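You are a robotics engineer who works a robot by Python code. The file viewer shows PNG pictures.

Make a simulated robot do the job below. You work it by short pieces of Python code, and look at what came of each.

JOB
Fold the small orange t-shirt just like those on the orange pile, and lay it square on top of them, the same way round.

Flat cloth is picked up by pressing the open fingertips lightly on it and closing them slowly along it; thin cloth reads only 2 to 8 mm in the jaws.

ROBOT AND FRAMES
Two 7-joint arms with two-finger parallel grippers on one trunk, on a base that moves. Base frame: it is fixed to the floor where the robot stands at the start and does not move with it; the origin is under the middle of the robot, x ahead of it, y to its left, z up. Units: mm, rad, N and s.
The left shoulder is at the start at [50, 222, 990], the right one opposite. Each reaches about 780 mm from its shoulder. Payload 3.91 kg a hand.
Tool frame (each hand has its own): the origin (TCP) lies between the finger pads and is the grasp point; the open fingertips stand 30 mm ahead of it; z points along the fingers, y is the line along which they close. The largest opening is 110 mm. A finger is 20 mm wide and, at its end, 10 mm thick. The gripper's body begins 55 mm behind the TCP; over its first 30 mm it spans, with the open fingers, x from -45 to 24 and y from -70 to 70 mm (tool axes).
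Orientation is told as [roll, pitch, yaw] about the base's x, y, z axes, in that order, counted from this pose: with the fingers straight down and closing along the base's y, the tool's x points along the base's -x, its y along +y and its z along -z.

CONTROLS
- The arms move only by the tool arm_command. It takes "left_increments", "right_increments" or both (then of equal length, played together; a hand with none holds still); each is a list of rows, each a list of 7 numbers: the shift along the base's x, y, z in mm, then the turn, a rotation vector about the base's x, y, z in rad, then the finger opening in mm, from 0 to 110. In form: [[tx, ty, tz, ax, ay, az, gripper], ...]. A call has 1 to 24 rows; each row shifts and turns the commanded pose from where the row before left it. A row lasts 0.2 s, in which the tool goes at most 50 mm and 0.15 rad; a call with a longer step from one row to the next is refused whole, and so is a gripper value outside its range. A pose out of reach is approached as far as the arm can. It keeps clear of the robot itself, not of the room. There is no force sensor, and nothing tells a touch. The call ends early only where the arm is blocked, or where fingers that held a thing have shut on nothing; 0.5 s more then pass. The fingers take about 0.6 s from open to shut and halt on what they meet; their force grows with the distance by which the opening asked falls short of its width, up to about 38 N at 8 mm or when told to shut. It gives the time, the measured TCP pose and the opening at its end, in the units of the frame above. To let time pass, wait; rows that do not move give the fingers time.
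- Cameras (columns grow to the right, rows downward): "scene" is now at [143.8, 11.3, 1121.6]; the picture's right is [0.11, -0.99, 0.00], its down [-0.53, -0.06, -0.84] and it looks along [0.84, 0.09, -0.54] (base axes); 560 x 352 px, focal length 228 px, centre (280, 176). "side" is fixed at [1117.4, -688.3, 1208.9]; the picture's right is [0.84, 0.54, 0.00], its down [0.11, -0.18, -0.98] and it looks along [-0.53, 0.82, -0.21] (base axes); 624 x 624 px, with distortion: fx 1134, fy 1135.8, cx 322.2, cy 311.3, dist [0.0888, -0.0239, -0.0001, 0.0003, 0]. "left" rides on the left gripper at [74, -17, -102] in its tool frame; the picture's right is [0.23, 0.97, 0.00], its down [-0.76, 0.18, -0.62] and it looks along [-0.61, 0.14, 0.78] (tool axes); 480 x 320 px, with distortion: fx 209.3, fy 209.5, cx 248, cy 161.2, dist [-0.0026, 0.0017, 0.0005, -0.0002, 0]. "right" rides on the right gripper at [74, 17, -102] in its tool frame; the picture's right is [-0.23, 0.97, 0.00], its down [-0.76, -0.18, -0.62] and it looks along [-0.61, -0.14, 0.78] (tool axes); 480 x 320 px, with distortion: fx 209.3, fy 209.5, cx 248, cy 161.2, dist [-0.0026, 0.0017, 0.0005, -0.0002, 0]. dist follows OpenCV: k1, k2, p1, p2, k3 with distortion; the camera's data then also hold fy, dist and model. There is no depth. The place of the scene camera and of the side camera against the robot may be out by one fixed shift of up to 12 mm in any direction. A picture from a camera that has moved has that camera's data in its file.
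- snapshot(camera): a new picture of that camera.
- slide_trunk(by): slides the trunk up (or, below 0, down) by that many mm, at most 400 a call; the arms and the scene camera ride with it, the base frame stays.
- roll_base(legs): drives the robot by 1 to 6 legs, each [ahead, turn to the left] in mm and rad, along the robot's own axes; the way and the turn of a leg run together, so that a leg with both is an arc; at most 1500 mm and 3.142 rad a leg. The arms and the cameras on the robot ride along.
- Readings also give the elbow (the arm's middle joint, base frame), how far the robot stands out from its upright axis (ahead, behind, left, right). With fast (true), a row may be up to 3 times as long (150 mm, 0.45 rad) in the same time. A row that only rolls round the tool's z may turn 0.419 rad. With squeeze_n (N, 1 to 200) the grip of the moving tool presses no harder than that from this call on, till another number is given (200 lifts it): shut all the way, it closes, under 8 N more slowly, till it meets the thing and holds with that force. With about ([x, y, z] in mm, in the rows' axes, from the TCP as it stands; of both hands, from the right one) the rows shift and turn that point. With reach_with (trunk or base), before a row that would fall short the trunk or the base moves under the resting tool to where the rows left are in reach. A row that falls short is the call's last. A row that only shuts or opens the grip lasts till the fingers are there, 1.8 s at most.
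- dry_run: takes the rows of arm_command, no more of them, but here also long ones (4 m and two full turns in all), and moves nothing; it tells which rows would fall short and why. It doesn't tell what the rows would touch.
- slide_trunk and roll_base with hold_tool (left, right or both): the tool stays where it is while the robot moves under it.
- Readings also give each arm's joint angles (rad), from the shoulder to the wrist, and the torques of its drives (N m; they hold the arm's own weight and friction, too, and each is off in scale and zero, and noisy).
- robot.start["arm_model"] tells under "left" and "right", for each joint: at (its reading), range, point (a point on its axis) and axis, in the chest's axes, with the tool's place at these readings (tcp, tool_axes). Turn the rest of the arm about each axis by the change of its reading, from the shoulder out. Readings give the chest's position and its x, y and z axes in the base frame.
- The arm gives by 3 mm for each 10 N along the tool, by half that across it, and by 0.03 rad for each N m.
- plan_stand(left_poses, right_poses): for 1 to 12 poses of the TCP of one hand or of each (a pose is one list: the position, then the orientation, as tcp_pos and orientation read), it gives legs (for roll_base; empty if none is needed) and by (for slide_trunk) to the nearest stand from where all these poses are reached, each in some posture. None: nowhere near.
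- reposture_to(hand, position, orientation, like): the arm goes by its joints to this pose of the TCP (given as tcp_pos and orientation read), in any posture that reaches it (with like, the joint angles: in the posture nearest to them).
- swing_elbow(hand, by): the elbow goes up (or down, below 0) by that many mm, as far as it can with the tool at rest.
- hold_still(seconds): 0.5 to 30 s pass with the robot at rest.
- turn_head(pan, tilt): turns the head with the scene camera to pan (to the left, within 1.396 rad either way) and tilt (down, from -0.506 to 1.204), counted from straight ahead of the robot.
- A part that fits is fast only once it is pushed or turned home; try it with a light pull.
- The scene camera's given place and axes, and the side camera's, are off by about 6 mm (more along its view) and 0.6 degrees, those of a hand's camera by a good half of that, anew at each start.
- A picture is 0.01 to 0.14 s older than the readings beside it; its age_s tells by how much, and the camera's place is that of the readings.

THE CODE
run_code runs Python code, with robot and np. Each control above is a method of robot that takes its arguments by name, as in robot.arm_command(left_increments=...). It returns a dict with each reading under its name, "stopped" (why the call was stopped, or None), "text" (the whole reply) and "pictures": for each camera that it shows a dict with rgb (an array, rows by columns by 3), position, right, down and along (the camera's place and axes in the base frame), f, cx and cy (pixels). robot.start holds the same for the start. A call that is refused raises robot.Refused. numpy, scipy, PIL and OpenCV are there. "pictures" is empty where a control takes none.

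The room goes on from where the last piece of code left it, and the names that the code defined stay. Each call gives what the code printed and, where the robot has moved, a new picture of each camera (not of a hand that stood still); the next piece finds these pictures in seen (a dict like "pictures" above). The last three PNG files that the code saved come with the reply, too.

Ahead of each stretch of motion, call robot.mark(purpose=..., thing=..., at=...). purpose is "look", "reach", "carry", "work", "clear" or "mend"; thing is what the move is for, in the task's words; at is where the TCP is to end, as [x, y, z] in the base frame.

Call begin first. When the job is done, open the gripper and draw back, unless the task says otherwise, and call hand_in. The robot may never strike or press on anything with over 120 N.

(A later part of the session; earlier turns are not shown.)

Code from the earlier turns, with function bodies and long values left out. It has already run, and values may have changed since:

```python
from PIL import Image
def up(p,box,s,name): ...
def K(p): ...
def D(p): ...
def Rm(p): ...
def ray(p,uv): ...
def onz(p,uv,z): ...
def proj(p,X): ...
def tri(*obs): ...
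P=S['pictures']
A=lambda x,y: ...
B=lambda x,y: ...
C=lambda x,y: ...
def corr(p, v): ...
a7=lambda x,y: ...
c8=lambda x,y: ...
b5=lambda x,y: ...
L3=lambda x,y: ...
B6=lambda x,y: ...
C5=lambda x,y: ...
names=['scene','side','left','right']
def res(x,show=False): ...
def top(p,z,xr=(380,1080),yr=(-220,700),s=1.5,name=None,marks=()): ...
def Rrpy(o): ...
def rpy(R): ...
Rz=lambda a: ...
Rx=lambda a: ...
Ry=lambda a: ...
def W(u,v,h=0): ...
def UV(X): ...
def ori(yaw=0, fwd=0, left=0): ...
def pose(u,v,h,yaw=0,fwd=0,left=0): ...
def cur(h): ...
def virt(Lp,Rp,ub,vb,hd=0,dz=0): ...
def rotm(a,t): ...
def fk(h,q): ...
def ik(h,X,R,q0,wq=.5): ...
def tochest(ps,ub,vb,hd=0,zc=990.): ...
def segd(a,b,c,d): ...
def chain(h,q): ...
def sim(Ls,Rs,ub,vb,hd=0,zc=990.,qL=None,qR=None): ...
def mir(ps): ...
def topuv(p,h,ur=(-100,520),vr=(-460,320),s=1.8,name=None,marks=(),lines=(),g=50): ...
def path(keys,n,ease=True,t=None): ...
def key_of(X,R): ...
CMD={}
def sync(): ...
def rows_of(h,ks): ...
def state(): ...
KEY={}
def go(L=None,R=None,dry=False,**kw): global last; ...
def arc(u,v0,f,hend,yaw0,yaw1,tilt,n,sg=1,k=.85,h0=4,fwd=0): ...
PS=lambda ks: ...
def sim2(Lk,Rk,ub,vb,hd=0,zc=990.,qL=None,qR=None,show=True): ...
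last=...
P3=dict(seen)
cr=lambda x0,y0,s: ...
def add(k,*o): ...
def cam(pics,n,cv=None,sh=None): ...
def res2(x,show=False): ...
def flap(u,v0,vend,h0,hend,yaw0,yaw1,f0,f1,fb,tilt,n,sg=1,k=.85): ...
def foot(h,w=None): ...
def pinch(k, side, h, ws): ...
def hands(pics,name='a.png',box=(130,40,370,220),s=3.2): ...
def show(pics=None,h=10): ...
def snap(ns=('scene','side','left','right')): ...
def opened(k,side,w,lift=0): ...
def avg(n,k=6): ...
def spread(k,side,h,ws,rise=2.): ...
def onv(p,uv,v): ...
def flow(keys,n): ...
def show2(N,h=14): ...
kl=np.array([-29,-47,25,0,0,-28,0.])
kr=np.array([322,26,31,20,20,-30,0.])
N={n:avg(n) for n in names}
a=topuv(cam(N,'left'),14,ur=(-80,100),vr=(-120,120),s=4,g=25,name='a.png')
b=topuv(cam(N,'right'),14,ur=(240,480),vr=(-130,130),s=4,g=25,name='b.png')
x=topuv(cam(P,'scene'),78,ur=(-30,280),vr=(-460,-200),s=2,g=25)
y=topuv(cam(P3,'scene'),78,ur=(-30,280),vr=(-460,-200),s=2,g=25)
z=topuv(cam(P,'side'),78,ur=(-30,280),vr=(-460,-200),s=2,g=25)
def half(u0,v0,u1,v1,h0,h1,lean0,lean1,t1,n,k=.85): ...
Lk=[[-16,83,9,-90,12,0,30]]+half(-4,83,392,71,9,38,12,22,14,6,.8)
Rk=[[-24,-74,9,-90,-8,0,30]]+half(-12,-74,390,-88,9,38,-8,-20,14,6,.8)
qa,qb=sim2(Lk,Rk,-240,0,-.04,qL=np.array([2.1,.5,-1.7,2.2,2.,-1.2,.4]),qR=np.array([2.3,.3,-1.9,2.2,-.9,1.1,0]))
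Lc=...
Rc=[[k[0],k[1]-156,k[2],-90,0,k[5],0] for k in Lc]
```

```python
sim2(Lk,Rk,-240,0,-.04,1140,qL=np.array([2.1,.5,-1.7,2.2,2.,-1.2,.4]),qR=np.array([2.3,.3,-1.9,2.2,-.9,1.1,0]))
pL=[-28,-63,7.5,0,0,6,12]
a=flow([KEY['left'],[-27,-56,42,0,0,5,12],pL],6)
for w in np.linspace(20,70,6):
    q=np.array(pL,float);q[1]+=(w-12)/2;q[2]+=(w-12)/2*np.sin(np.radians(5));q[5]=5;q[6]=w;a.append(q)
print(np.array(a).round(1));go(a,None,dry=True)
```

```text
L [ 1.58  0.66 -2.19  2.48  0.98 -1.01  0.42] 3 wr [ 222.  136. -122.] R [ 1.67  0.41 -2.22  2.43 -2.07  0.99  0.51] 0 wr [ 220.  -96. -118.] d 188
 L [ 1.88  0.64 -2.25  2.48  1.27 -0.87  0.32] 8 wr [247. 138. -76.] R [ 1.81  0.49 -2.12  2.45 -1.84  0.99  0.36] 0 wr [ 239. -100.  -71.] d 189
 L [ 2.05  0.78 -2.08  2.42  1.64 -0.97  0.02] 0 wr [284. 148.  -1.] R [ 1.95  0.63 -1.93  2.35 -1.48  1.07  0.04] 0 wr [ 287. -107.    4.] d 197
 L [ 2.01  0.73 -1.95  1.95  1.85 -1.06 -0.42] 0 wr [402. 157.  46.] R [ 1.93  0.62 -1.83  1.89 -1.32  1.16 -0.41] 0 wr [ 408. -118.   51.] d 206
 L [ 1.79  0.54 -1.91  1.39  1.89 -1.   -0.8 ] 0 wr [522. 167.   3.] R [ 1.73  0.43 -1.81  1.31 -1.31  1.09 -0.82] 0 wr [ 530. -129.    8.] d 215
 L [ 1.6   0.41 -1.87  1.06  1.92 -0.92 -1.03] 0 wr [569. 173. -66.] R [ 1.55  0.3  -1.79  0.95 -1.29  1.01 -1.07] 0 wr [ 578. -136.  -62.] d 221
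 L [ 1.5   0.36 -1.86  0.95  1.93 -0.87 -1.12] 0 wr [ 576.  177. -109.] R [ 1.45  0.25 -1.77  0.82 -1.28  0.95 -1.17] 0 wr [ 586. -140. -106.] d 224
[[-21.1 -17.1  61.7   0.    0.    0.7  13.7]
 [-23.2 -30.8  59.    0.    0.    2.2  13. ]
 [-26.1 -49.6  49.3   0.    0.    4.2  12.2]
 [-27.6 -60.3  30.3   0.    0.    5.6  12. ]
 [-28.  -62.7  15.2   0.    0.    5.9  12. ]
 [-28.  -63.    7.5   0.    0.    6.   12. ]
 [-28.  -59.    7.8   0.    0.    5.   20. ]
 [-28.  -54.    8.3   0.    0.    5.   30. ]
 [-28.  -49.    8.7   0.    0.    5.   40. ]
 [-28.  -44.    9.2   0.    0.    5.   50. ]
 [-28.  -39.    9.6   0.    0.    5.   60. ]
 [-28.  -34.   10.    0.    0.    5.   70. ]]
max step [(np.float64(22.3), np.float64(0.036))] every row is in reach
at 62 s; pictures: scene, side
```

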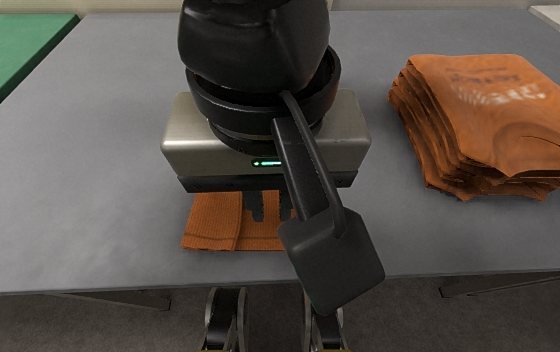

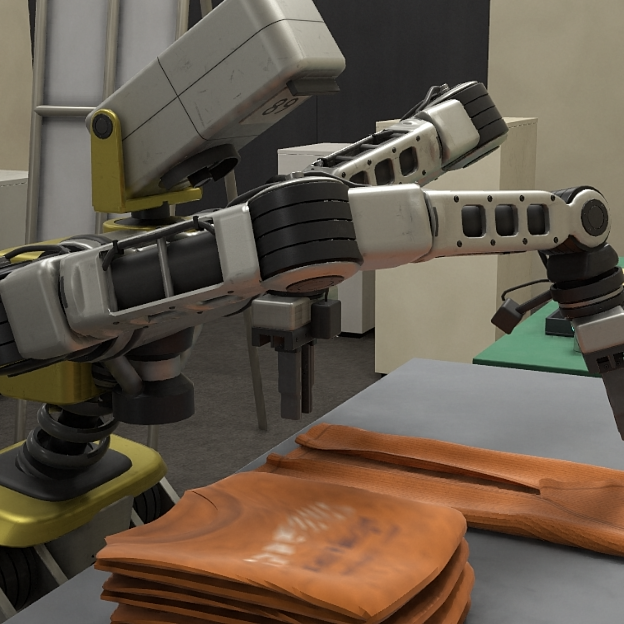

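```python
robot.mark(purpose="work",thing="smooth the right hem corner of the t-shirt",at=list(pose(*a[-1][:6])[0]))
a=a+flow([a[-1],[-26,-30,45,0,0,2,66]],3)
go(a,None)
N=snap();topuv(cam(N,'left'),14,ur=(-80,100),vr=(-120,120),s=4,g=25,name='a.png');up(N['side'],(250,380,624,624),4,'b.png')
```

```text
t 65.5 stopped None
left key [-25.7 -30.8  45.1   0.1  -0.1   2.3] w 66.7 err [ 0.5 -0.9  0.1] q [2.135, 0.091, -1.681, 2.161, 2.049, -1.267, 1.99] tq [8.94, 2.51, 4.56, -2.2, -0.07, 0.07, 0.04] elb [ 72. 218. 352.]
right key [311.7  60.7  67.6  18.1  18.1   0.1] w 13.3 err [-0.4  0.5 -0.4] q [1.901, -0.052, -1.813, 1.075, -1.374, 1.274, -2.382] tq [11.63, 2.82, 6.66, -1.74, -0.42, -0.35, -0.16] elb [  85. -200.  286.]
at 65 s; pictures: scene, left, side, a.png, b.png
```

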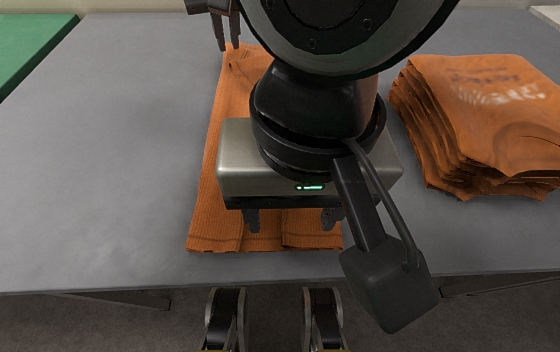

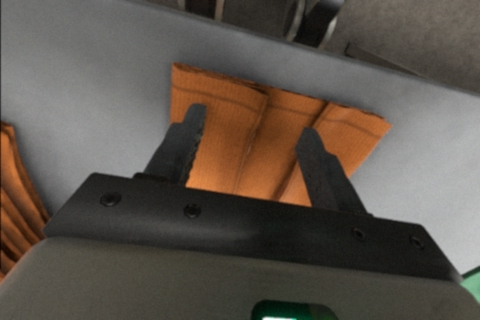

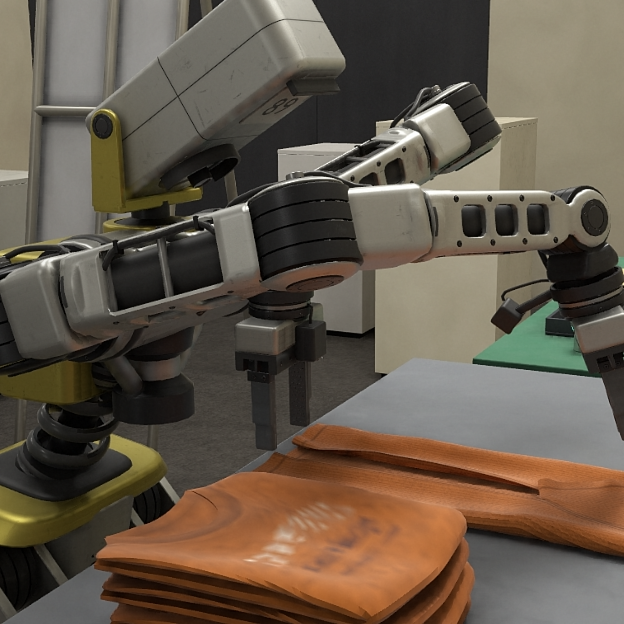

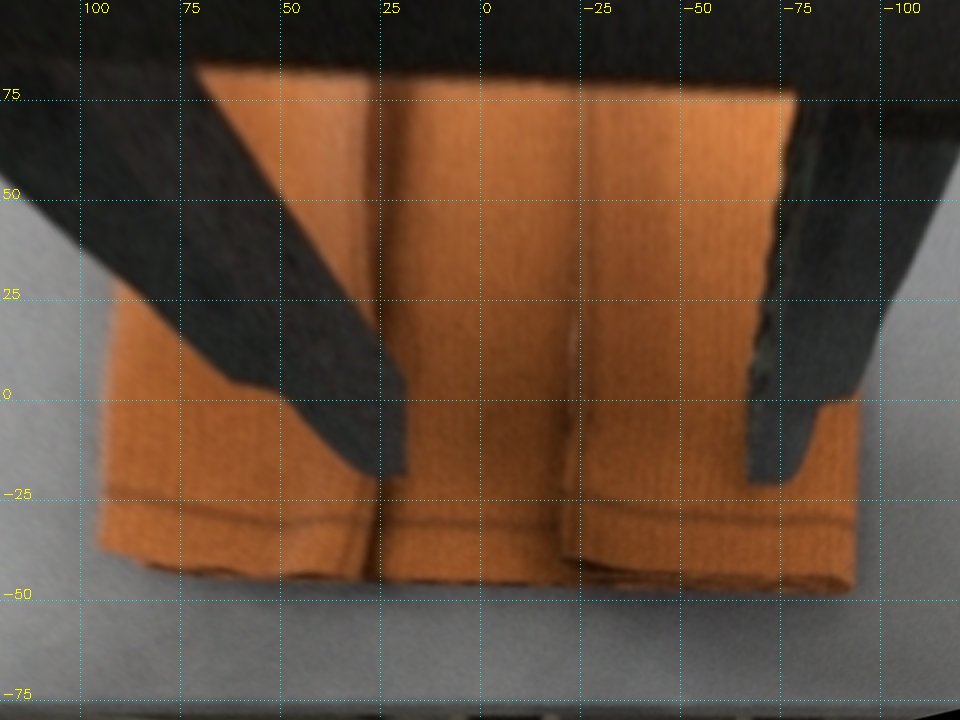

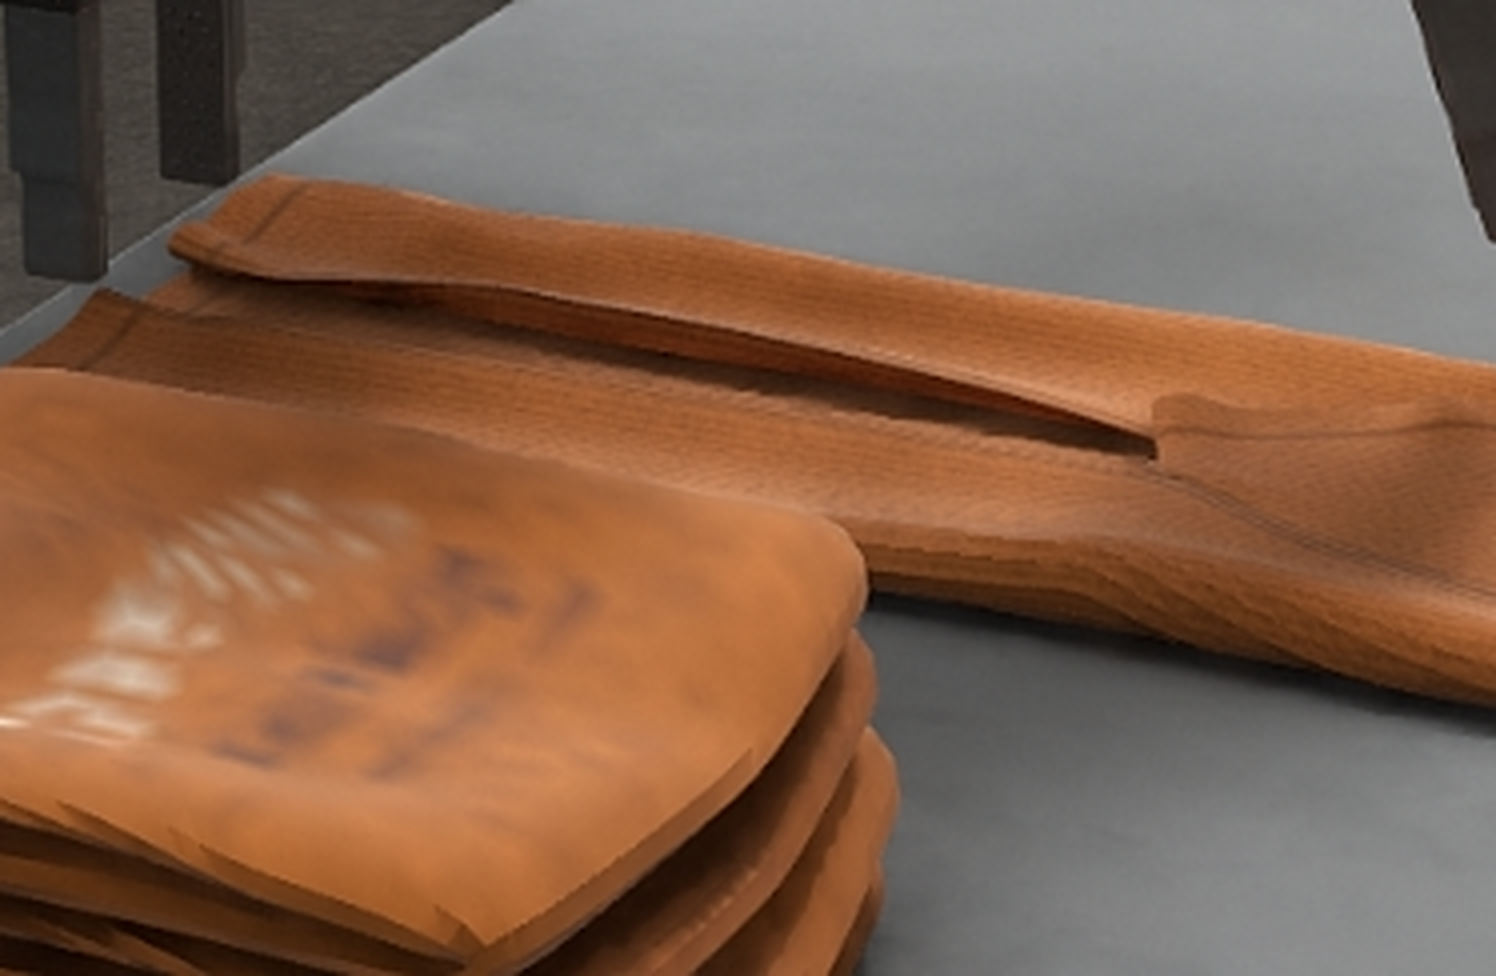

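```python
robot.mark(purpose="reach",thing="the hem corners of the t-shirt",at=list(pose(-19,79,9,-90,3,0)[0]))
last=robot.slide_trunk(by=160);sync();state();print(last['chest position'],last['stopped'])
for h in('left','right'):KEY[h]=np.r_[key_of(*CMD[h]),KEY[h][6]]
gL=[-19,78,30,-90,3,0,31];gR=[-24,-76,30,-90,-8,0,31]
a=flow([KEY['left'],[0,45,150,-45,2,0,45],[-17,77,70,-85,3,0,31],gL],20)
b=flow([KEY['right'],[170,-45,190,-35,3,0,22],[-5,-76,80,-85,-8,0,31],gR],20)
go(a,b,dry=True)
fL=half(-7,78,388,71,9,40,3,20,14,10,.8);fR=half(-12,-76,386,-86,9,40,-8,-18,14,10,.8)
go(a[1::2]+[[-19,78,9,-90,3,0,31]]+fL,b[1::2]+[[-24,-76,9,-90,-8,0,31]]+fR,dry=True)
```

```text
left key [-26.1 -30.3 204.4  -0.   -0.2   2.4] w 66.7 err [0. 0. 0.] q [2.147, 0.089, -1.688, 2.161, 2.058, -1.258, 1.984] tq [9.48, 2.74, 4.67, -2.74, 0.08, -0.1, -0.03] elb [ 69. 218. 514.]
right key [311.4  60.7 226.9  18.1  18.    0.1] w 13.3 err [0. 0. 0.] q [1.906, -0.054, -1.822, 1.073, -1.363, 1.271, -2.384] tq [12.04, 3.69, 7.11, -1.9, -0.34, -0.27, -0.19] elb [  84. -199.  447.]
[257.5, 249.7, 1149.0] None
max step [(np.float64(15.0), np.float64(0.138)), (np.float64(33.6), np.float64(0.171))] every row is in reach
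max step [(np.float64(91.5), np.float64(0.27)), (np.float64(92.3), np.float64(0.337))] every row is in reach
at 68 s; pictures: scene, right, left, side
```

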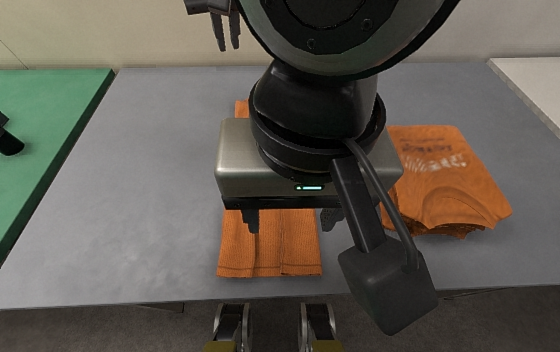

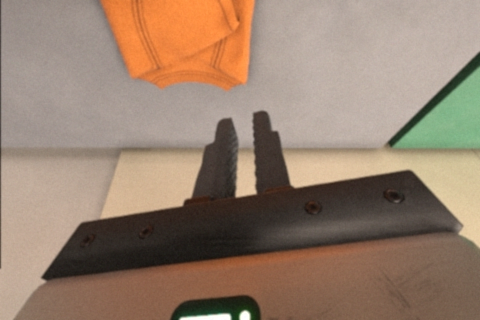

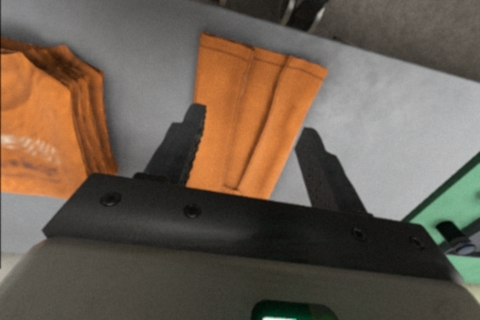

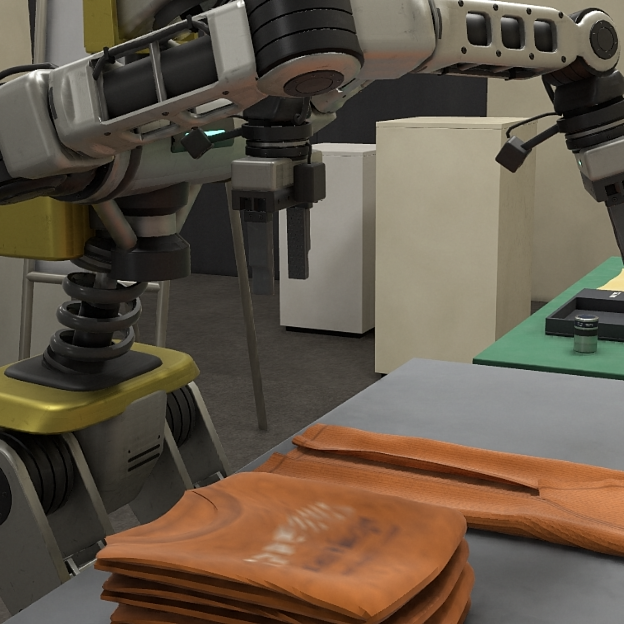

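```python
a=flow([KEY['left'],[0,45,150,-45,2,0,45],[-17,77,70,-85,3,0,31],gL],22)
b=flow([KEY['right'],[170,-45,190,-40,3,0,22],[0,-76,80,-83,-7,0,31],gR],22)
go(a,b,dry=True)
if max(np.linalg.norm(np.array(rows_of('right',b)[0])[:,3:6],axis=1))>.149:
    a=flow([KEY['left'],[0,45,150,-45,2,0,45],[-17,77,70,-85,3,0,31],gL],24);b=flow([KEY['right'],[170,-45,190,-38,3,0,22],[0,-76,80,-82,-7,0,31],gR],24)
go(a,b)
N=snap()
x=topuv(cam(N,'left'),14,ur=(-85,65),vr=(0,150),s=5,lines=foot('left'),g=25)
y=topuv(cam(N,'right'),14,ur=(-85,65),vr=(-150,0),s=5,lines=foot('right'),g=25)
Image.fromarray(np.hstack([x,y])).save('a.png');topuv(cam(N,'scene'),14,ur=(-90,480),vr=(-460,200),name='c.png');
```

```text
max step [(np.float64(13.6), np.float64(0.126)), (np.float64(33.0), np.float64(0.154))] every row is in reach
t 73.3 stopped None
left key [-18.8  77.7  30.7 -89.9   2.8  -0.3] w 32.8 err [ 0.4 -0.3  0.7] q [1.689, 0.44, -2.173, 2.454, 1.171, -1.1, 0.543] tq [9.84, 0.45, 3.66, 1.73, 0.02, 0.07, 0.01] elb [ 98. 322. 376.]
right key [-24.4 -75.8  30.7 -90.2  -7.9  -0.1] w 29.3 err [-0.3  0.2  0.7] q [1.803, 0.36, -2.281, 2.452, -2.025, 0.892, 0.565] tq [7.72, 1.0, 4.93, 0.94, -0.26, -0.27, -0.2] elb [  78. -325.  407.]
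at 73 s; pictures: scene, right, left, side, a.png, c.png
```

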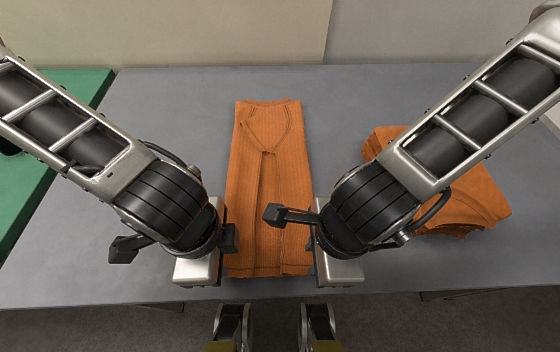

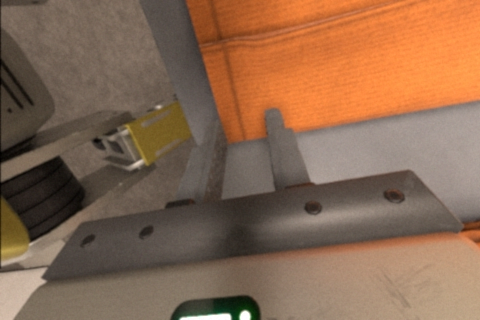

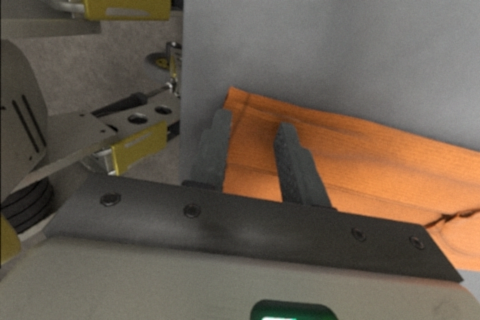

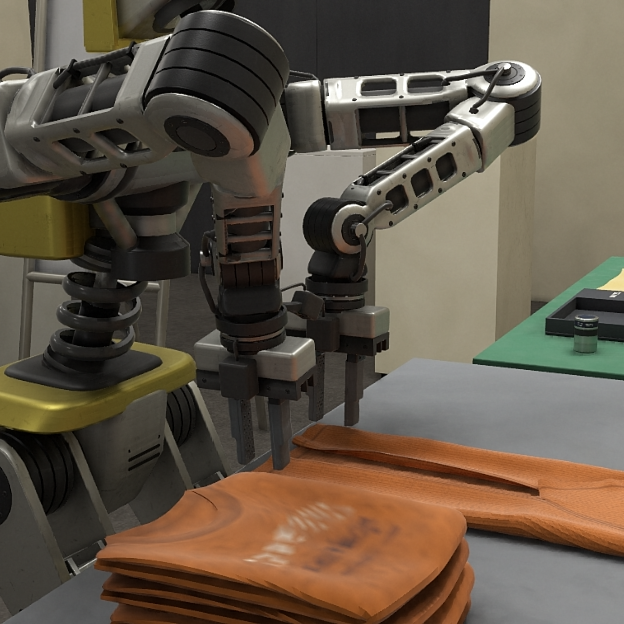

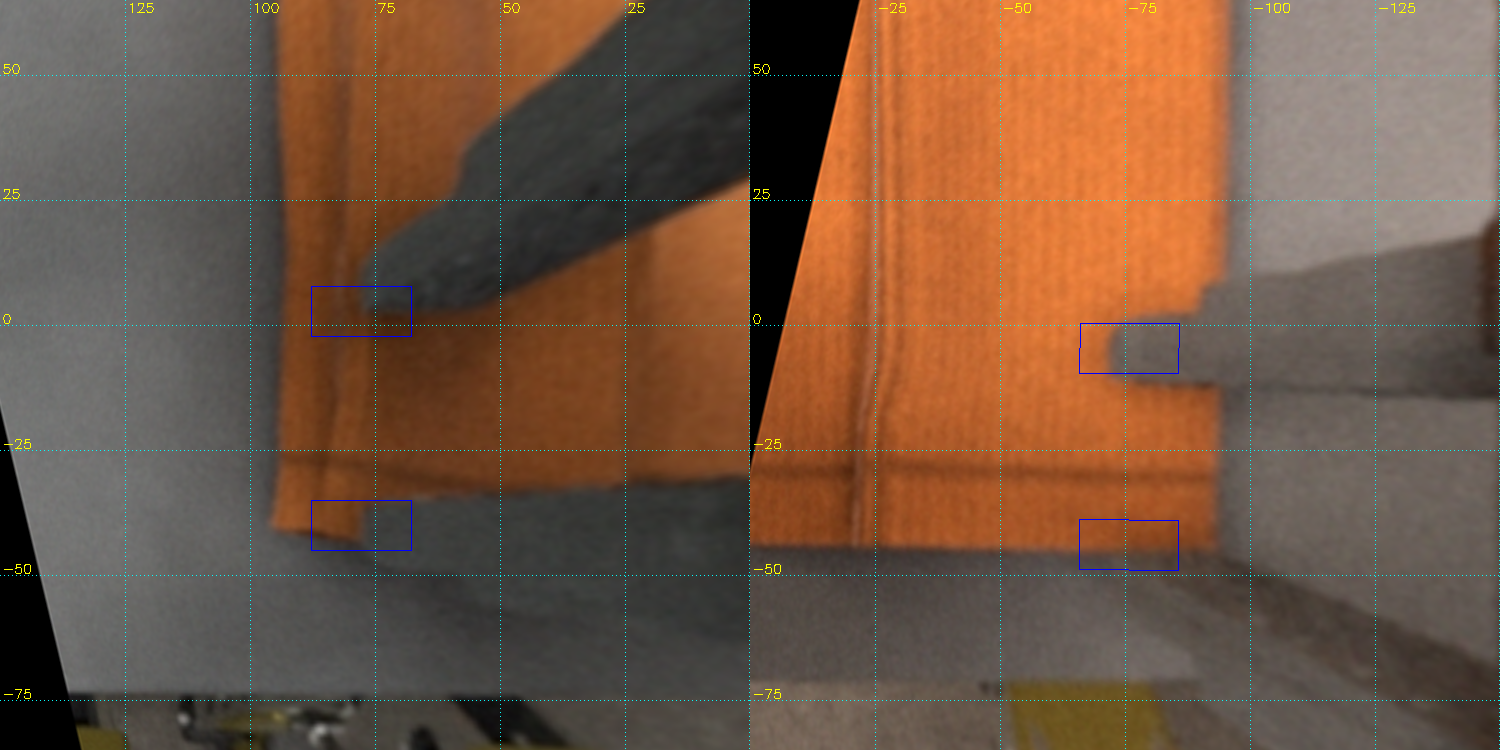

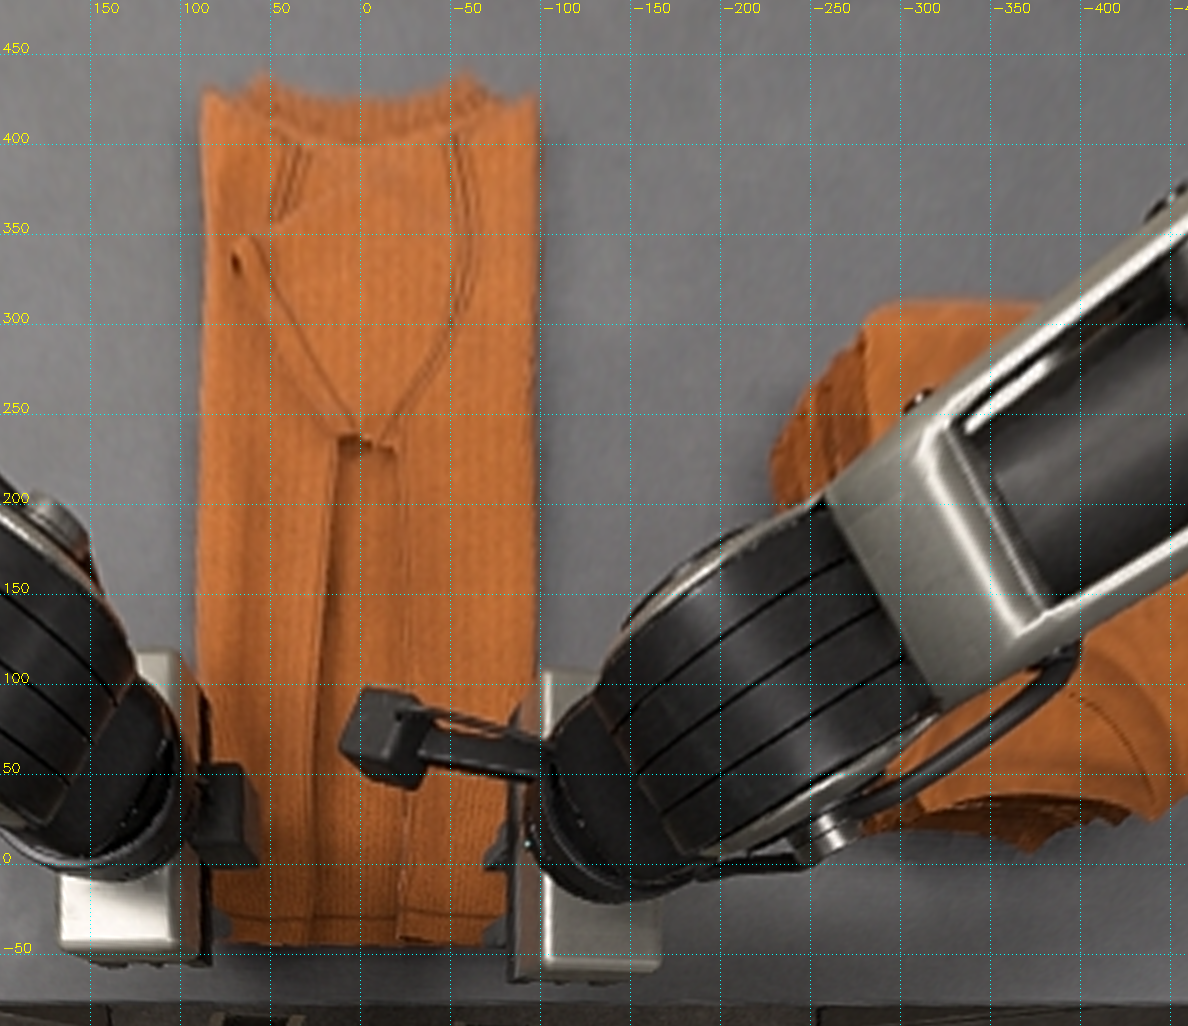

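```python
gL=[-19,78,5.5,-90,3,0,33];gR=[-22,-76,6.5,-90,-8,0,33]
robot.mark(purpose="work",thing="pinch the hem corners of the t-shirt",at=list(pose(-6,78,9,-90,3,0)[0]))
ws=[29,25,21,17,13,8,0,0]
a=path([KEY['left'],gL],4)+[np.array(gL)]+pinch(gL,-1,5.5,ws);b=path([KEY['right'],gR],4)+[np.array(gR)]+pinch(gR,-1,6.5,ws)
go(a,b)
N=snap();hands(N);topuv(cam(N,'scene'),14,ur=(-90,480),vr=(-200,200),name='c.png');up(N['side'],(230,390,430,490),7,'b.png')
```

```text
t 76.2 stopped None
left key [ -7.8  77.5  10.  -90.2   3.3  -0.5] w 7.8 err [-2.  -0.6  4.4] q [1.648, 0.447, -2.215, 2.388, 1.124, -1.058, 0.492] tq [9.04, 0.72, 1.66, -0.76, -0.33, -0.4, -0.02] elb [ 97. 324. 364.]
right key [ -9.7 -75.4  10.4 -89.9  -8.3   0.1] w 3.5 err [-1.3  0.3  3.9] q [1.698, 0.41, -2.264, 2.375, -2.058, 0.92, 0.466] tq [7.23, 1.24, 2.68, -0.18, -0.51, 0.36, -0.19] elb [  76. -339.  378.]
at 76 s; pictures: scene, right, left, side, a.png, c.png, b.png
```

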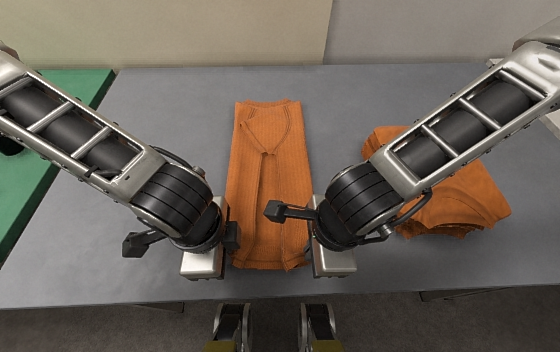

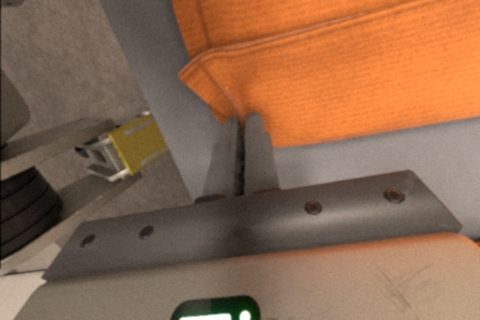

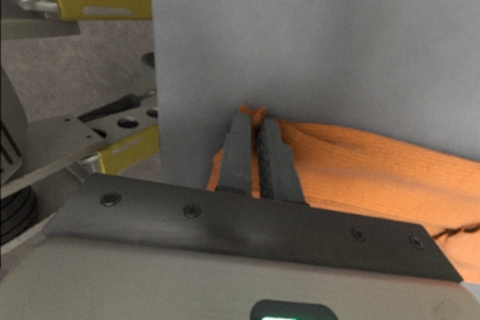

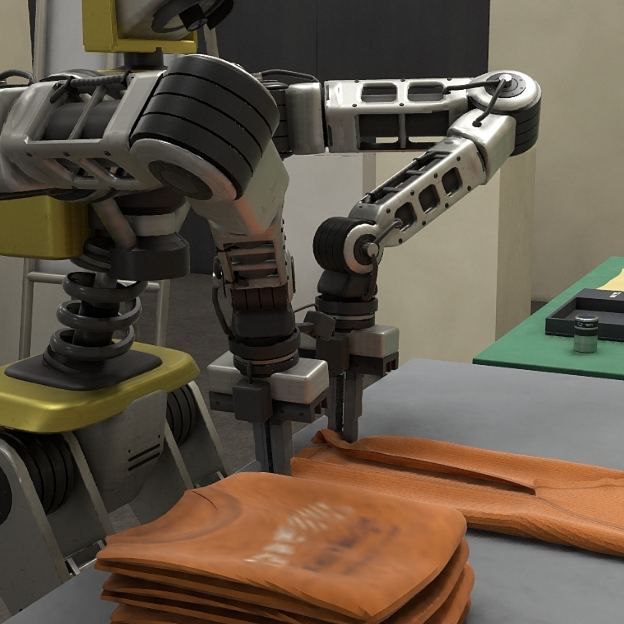

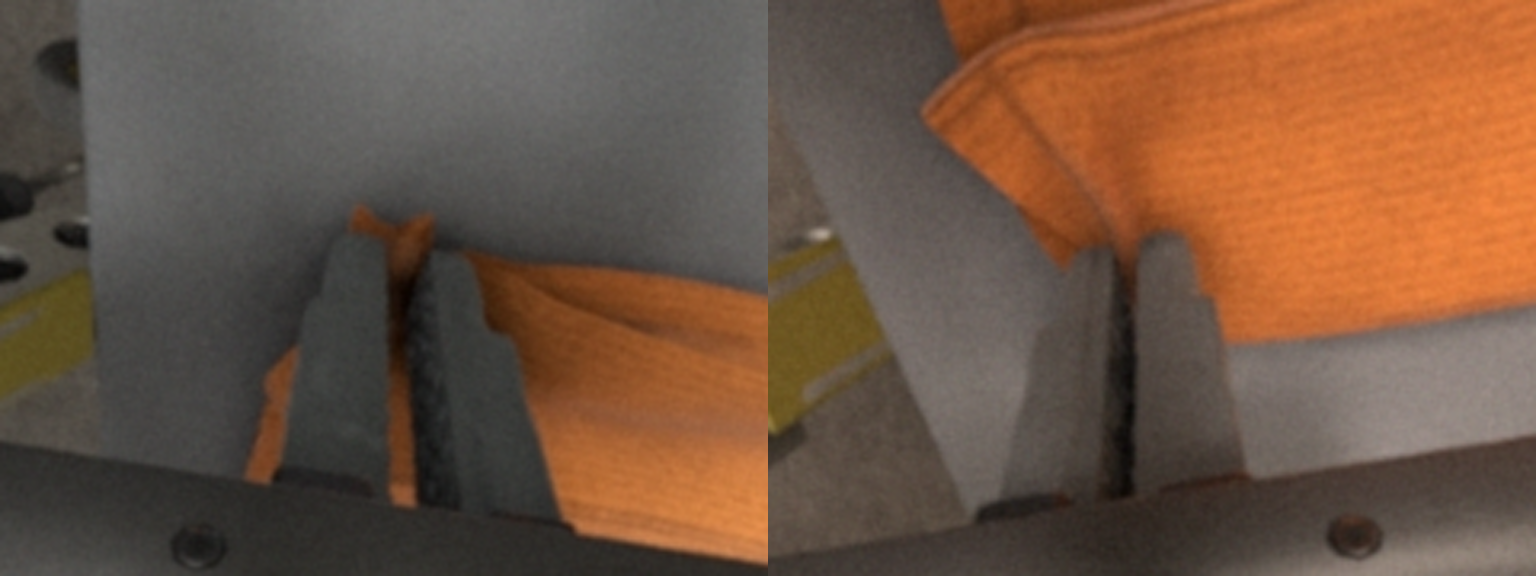

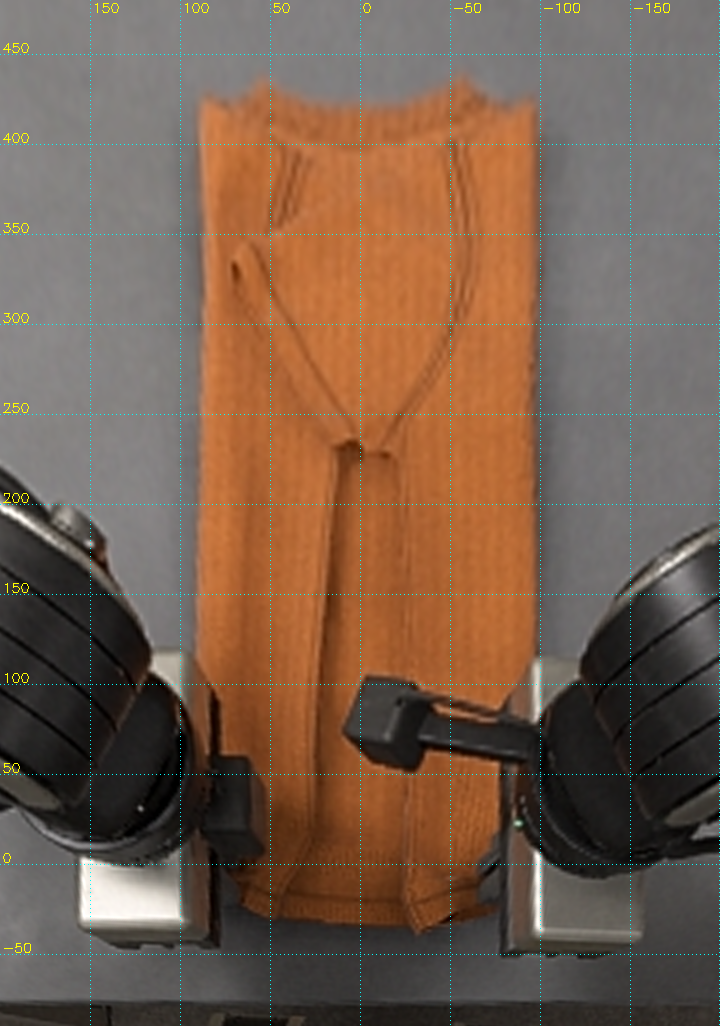

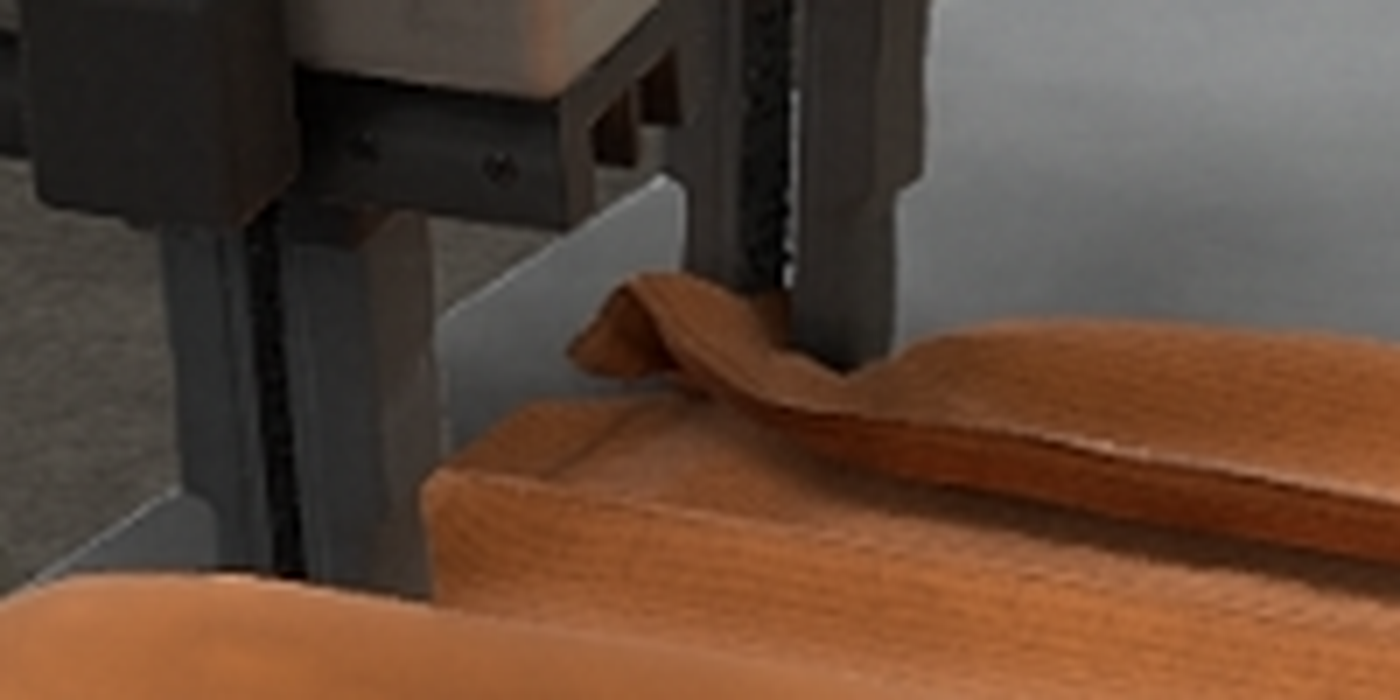

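```python
fL=half(-6,78,386,71,10,40,3,20,14,26,.8);fR=half(-8.5,-76,384,-85,10,40,-8,-18,14,26,.8)
print(np.array(fL).round()[:,:3].tolist())
robot.mark(purpose="work",thing="fold the t-shirt in half, hem onto shoulders",at=list(pose(*fL[-1][:6])[0]))
go(fL[:4],fR[:4])
N=snap();hands(N,box=(100,0,400,220),s=2.5);up(N['scene'],(200,200,340,300),8,'c.png');up(N['side'],(230,370,430,490),7,'b.png')
```

```text
[[-6.0, 78.0, 19.0], [-5.0, 78.0, 29.0], [-3.0, 78.0, 40.0], [0.0, 78.0, 52.0], [6.0, 78.0, 67.0], [14.0, 78.0, 83.0], [25.0, 77.0, 100.0], [41.0, 77.0, 119.0], [62.0, 77.0, 137.0], [88.0, 76.0, 154.0], [119.0, 76.0, 168.0], [154.0, 75.0, 177.0], [190.0, 74.0, 182.0], [226.0, 74.0, 181.0], [261.0, 73.0, 175.0], [292.0, 73.0, 164.0], [318.0, 72.0, 151.0], [339.0, 72.0, 135.0], [355.0, 72.0, 120.0], [366.0, 71.0, 104.0], [374.0, 71.0, 90.0], [380.0, 71.0, 77.0], [383.0, 71.0, 66.0], [385.0, 71.0, 57.0], [386.0, 71.0, 48.0], [386.0, 71.0, 40.0]]
t 77.4 stopped None
left key [  0.7  77.9  53.5 -89.9   4.4  -0.1] w 3.8 err [0.4 0.1 1.2] q [1.765, 0.511, -2.131, 2.449, 1.279, -1.077, 0.428] tq [9.33, -0.15, 3.66, 1.23, -0.1, 0.05, 0.06] elb [ 87. 341. 396.]
right key [ -1.8 -76.2  53.1 -90.   -8.8   0.2] w 3.5 err [ 0.2 -0.   0.7] q [1.822, 0.464, -2.187, 2.429, -1.881, 0.934, 0.386] tq [7.56, -0.53, 5.9, 0.43, -0.15, -0.25, -0.2] elb [  65. -352.  412.]
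at 78 s; pictures: scene, right, left, side, a.png, c.png, b.png
```

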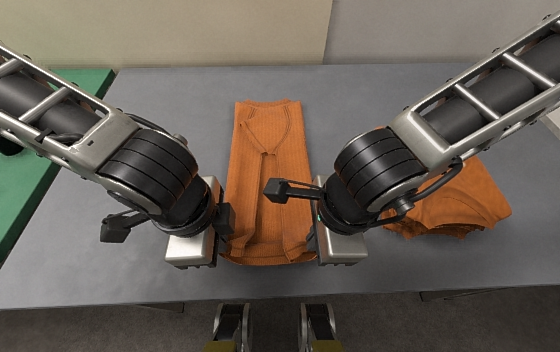

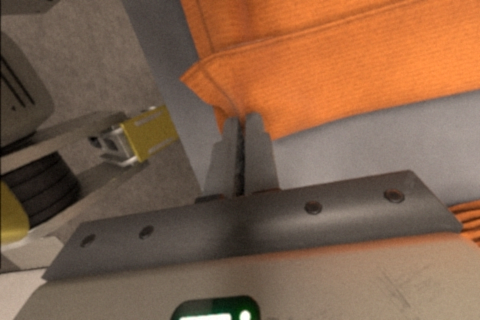

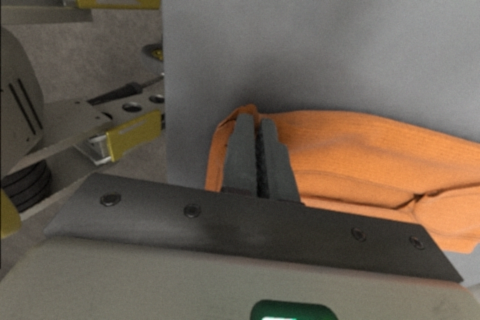

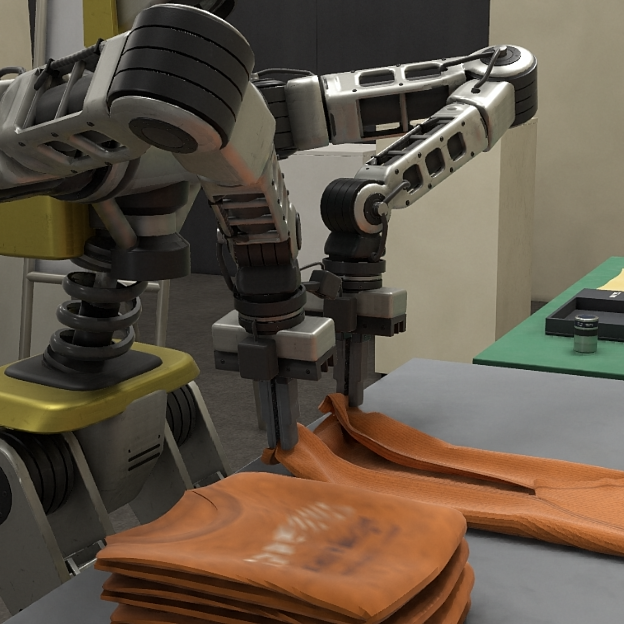

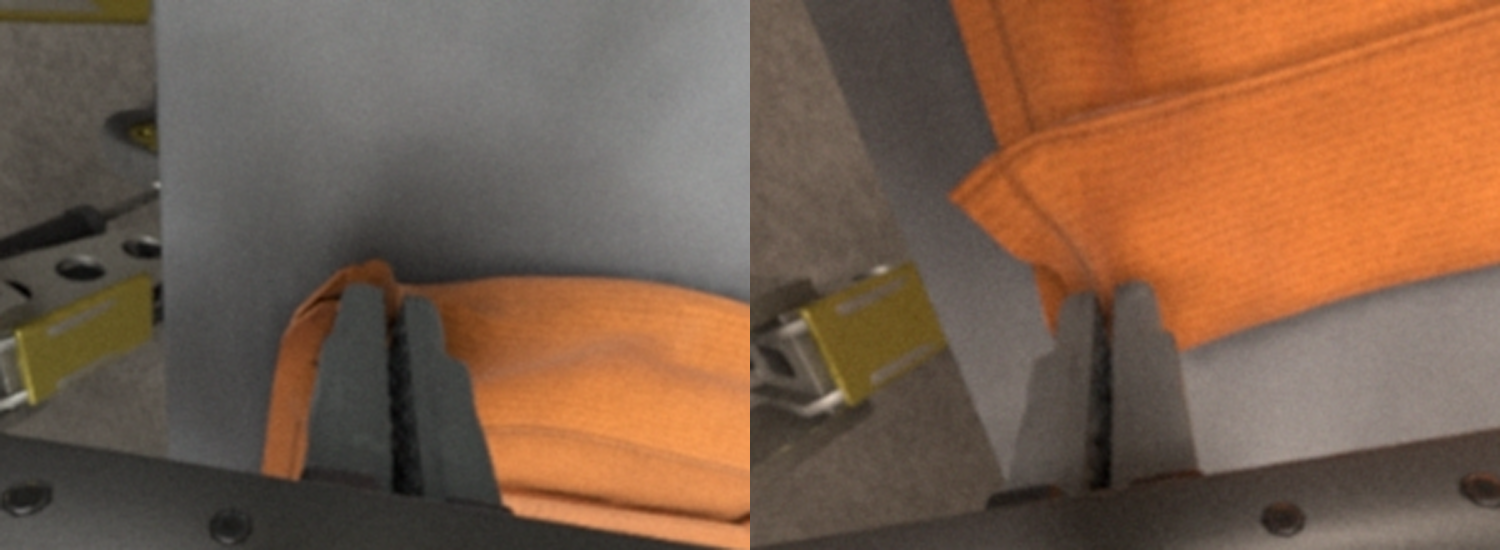

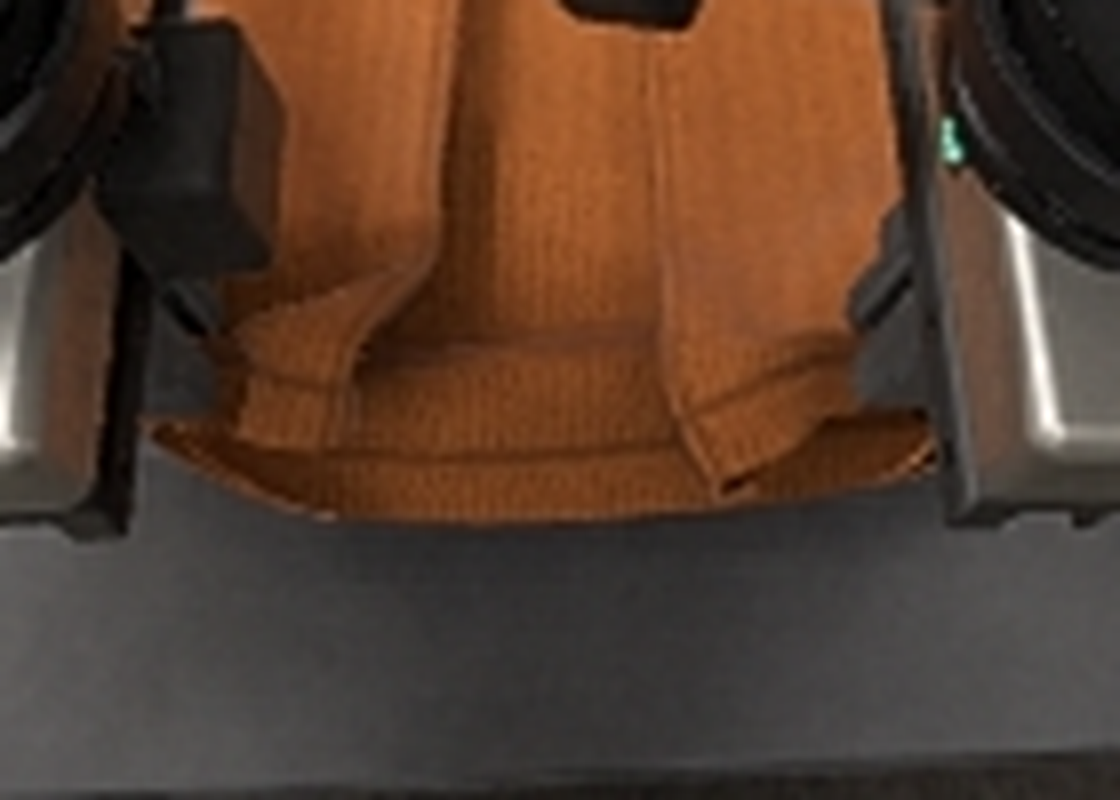

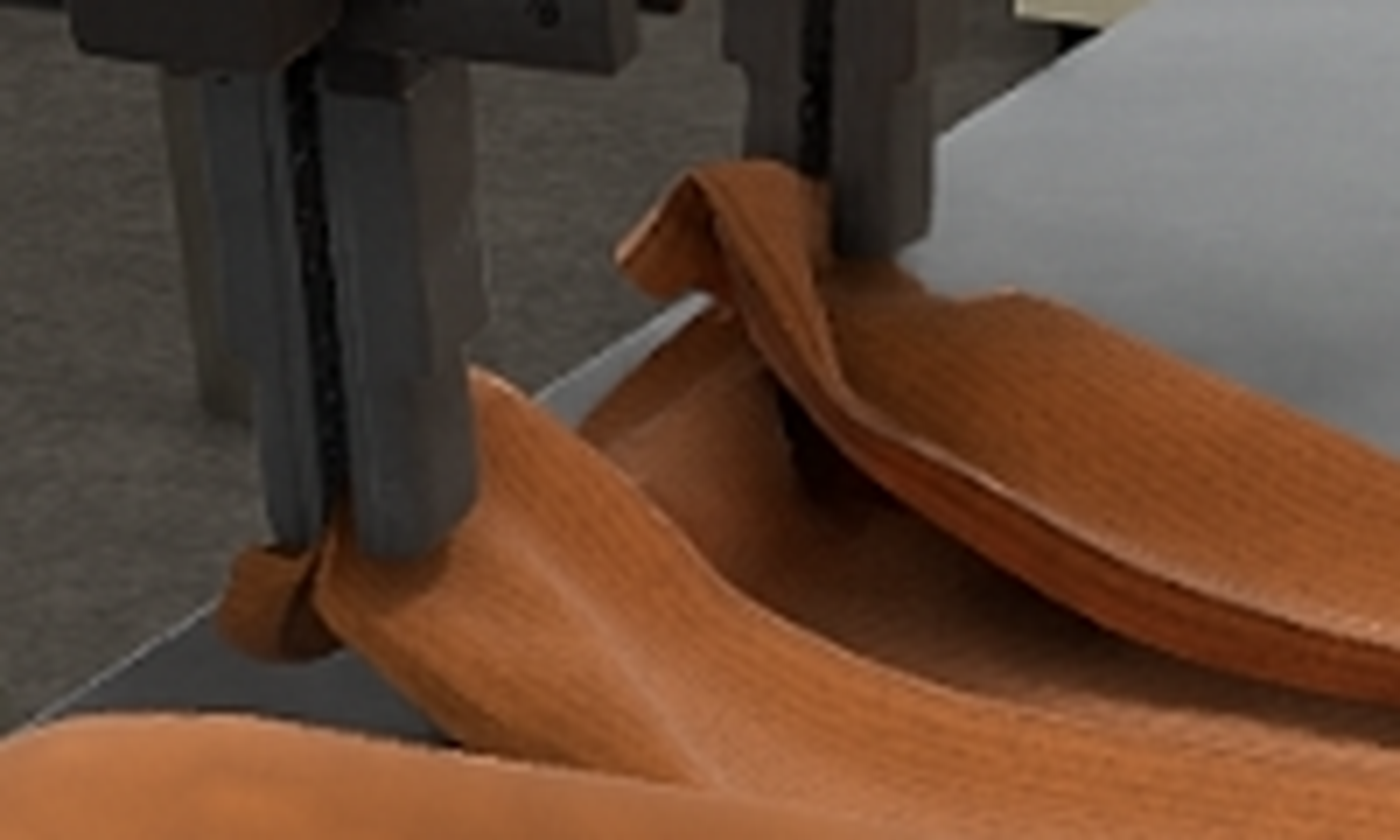

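```python
sdp=cam(N,'side');hd=last['robot x, y, heading'][2];bb=np.array(last['chest position'])*[1,1,0]
def rob(uv,y):
    o,d=ray(sdp,uv);o=Rz(-hd)@(o-bb);d=Rz(-hd)@d;return (o+d*(y-o[1])/d[1]).round()
for nm,uv,ys in(('pelvis corner',(199,370),(110,130,150)),('far plate top',(194,385),(110,130,150)),('far plate low',(228,475),(110,130,150)),('vents',(166,440),(30,50)),('near plate top',(72,432),(-50,-70)),('near plate low',(113,535),(-50,-70)),('near outer top',(10,445),(-110,-130,-150)),('near outer low',(68,575),(-110,-130,-150)),('pelvis near corner',(30,425),(-110,-130,-150)),('puck',(190,260),(0,20))):
    print(nm,[rob(uv,y) for y in ys])
up(N['side'],(0,320,260,624),4,'a.png')
```

```text
pelvis corner [array([ 24., 110., 856.]), array([ 11., 130., 850.]), array([ -3., 150., 843.])]
far plate top [array([ 16., 110., 836.]), array([  3., 130., 829.]), array([-11., 150., 823.])]
far plate low [array([ 62., 110., 728.]), array([ 50., 130., 719.]), array([ 37., 150., 711.])]
vents [array([ 29.,  30., 792.]), array([ 15.,  50., 784.])]
near plate top [array([-41., -50., 815.]), array([-24., -70., 824.])]
near plate low [array([ 11., -50., 702.]), array([ 26., -70., 713.])]
near outer top [array([ -76., -110.,  813.]), array([ -57., -130.,  822.]), array([ -38., -150.,  831.])]
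near outer low [array([  -5., -110.,  677.]), array([  13., -130.,  689.]), array([  30., -150.,  701.])]
pelvis near corner [array([ -47., -110.,  840.]), array([ -28., -130.,  849.]), array([ -10., -150.,  857.])]
puck [array([  90.,    0., 1013.]), array([  77.,   20., 1009.])]
at 78 s; pictures: a.png
```

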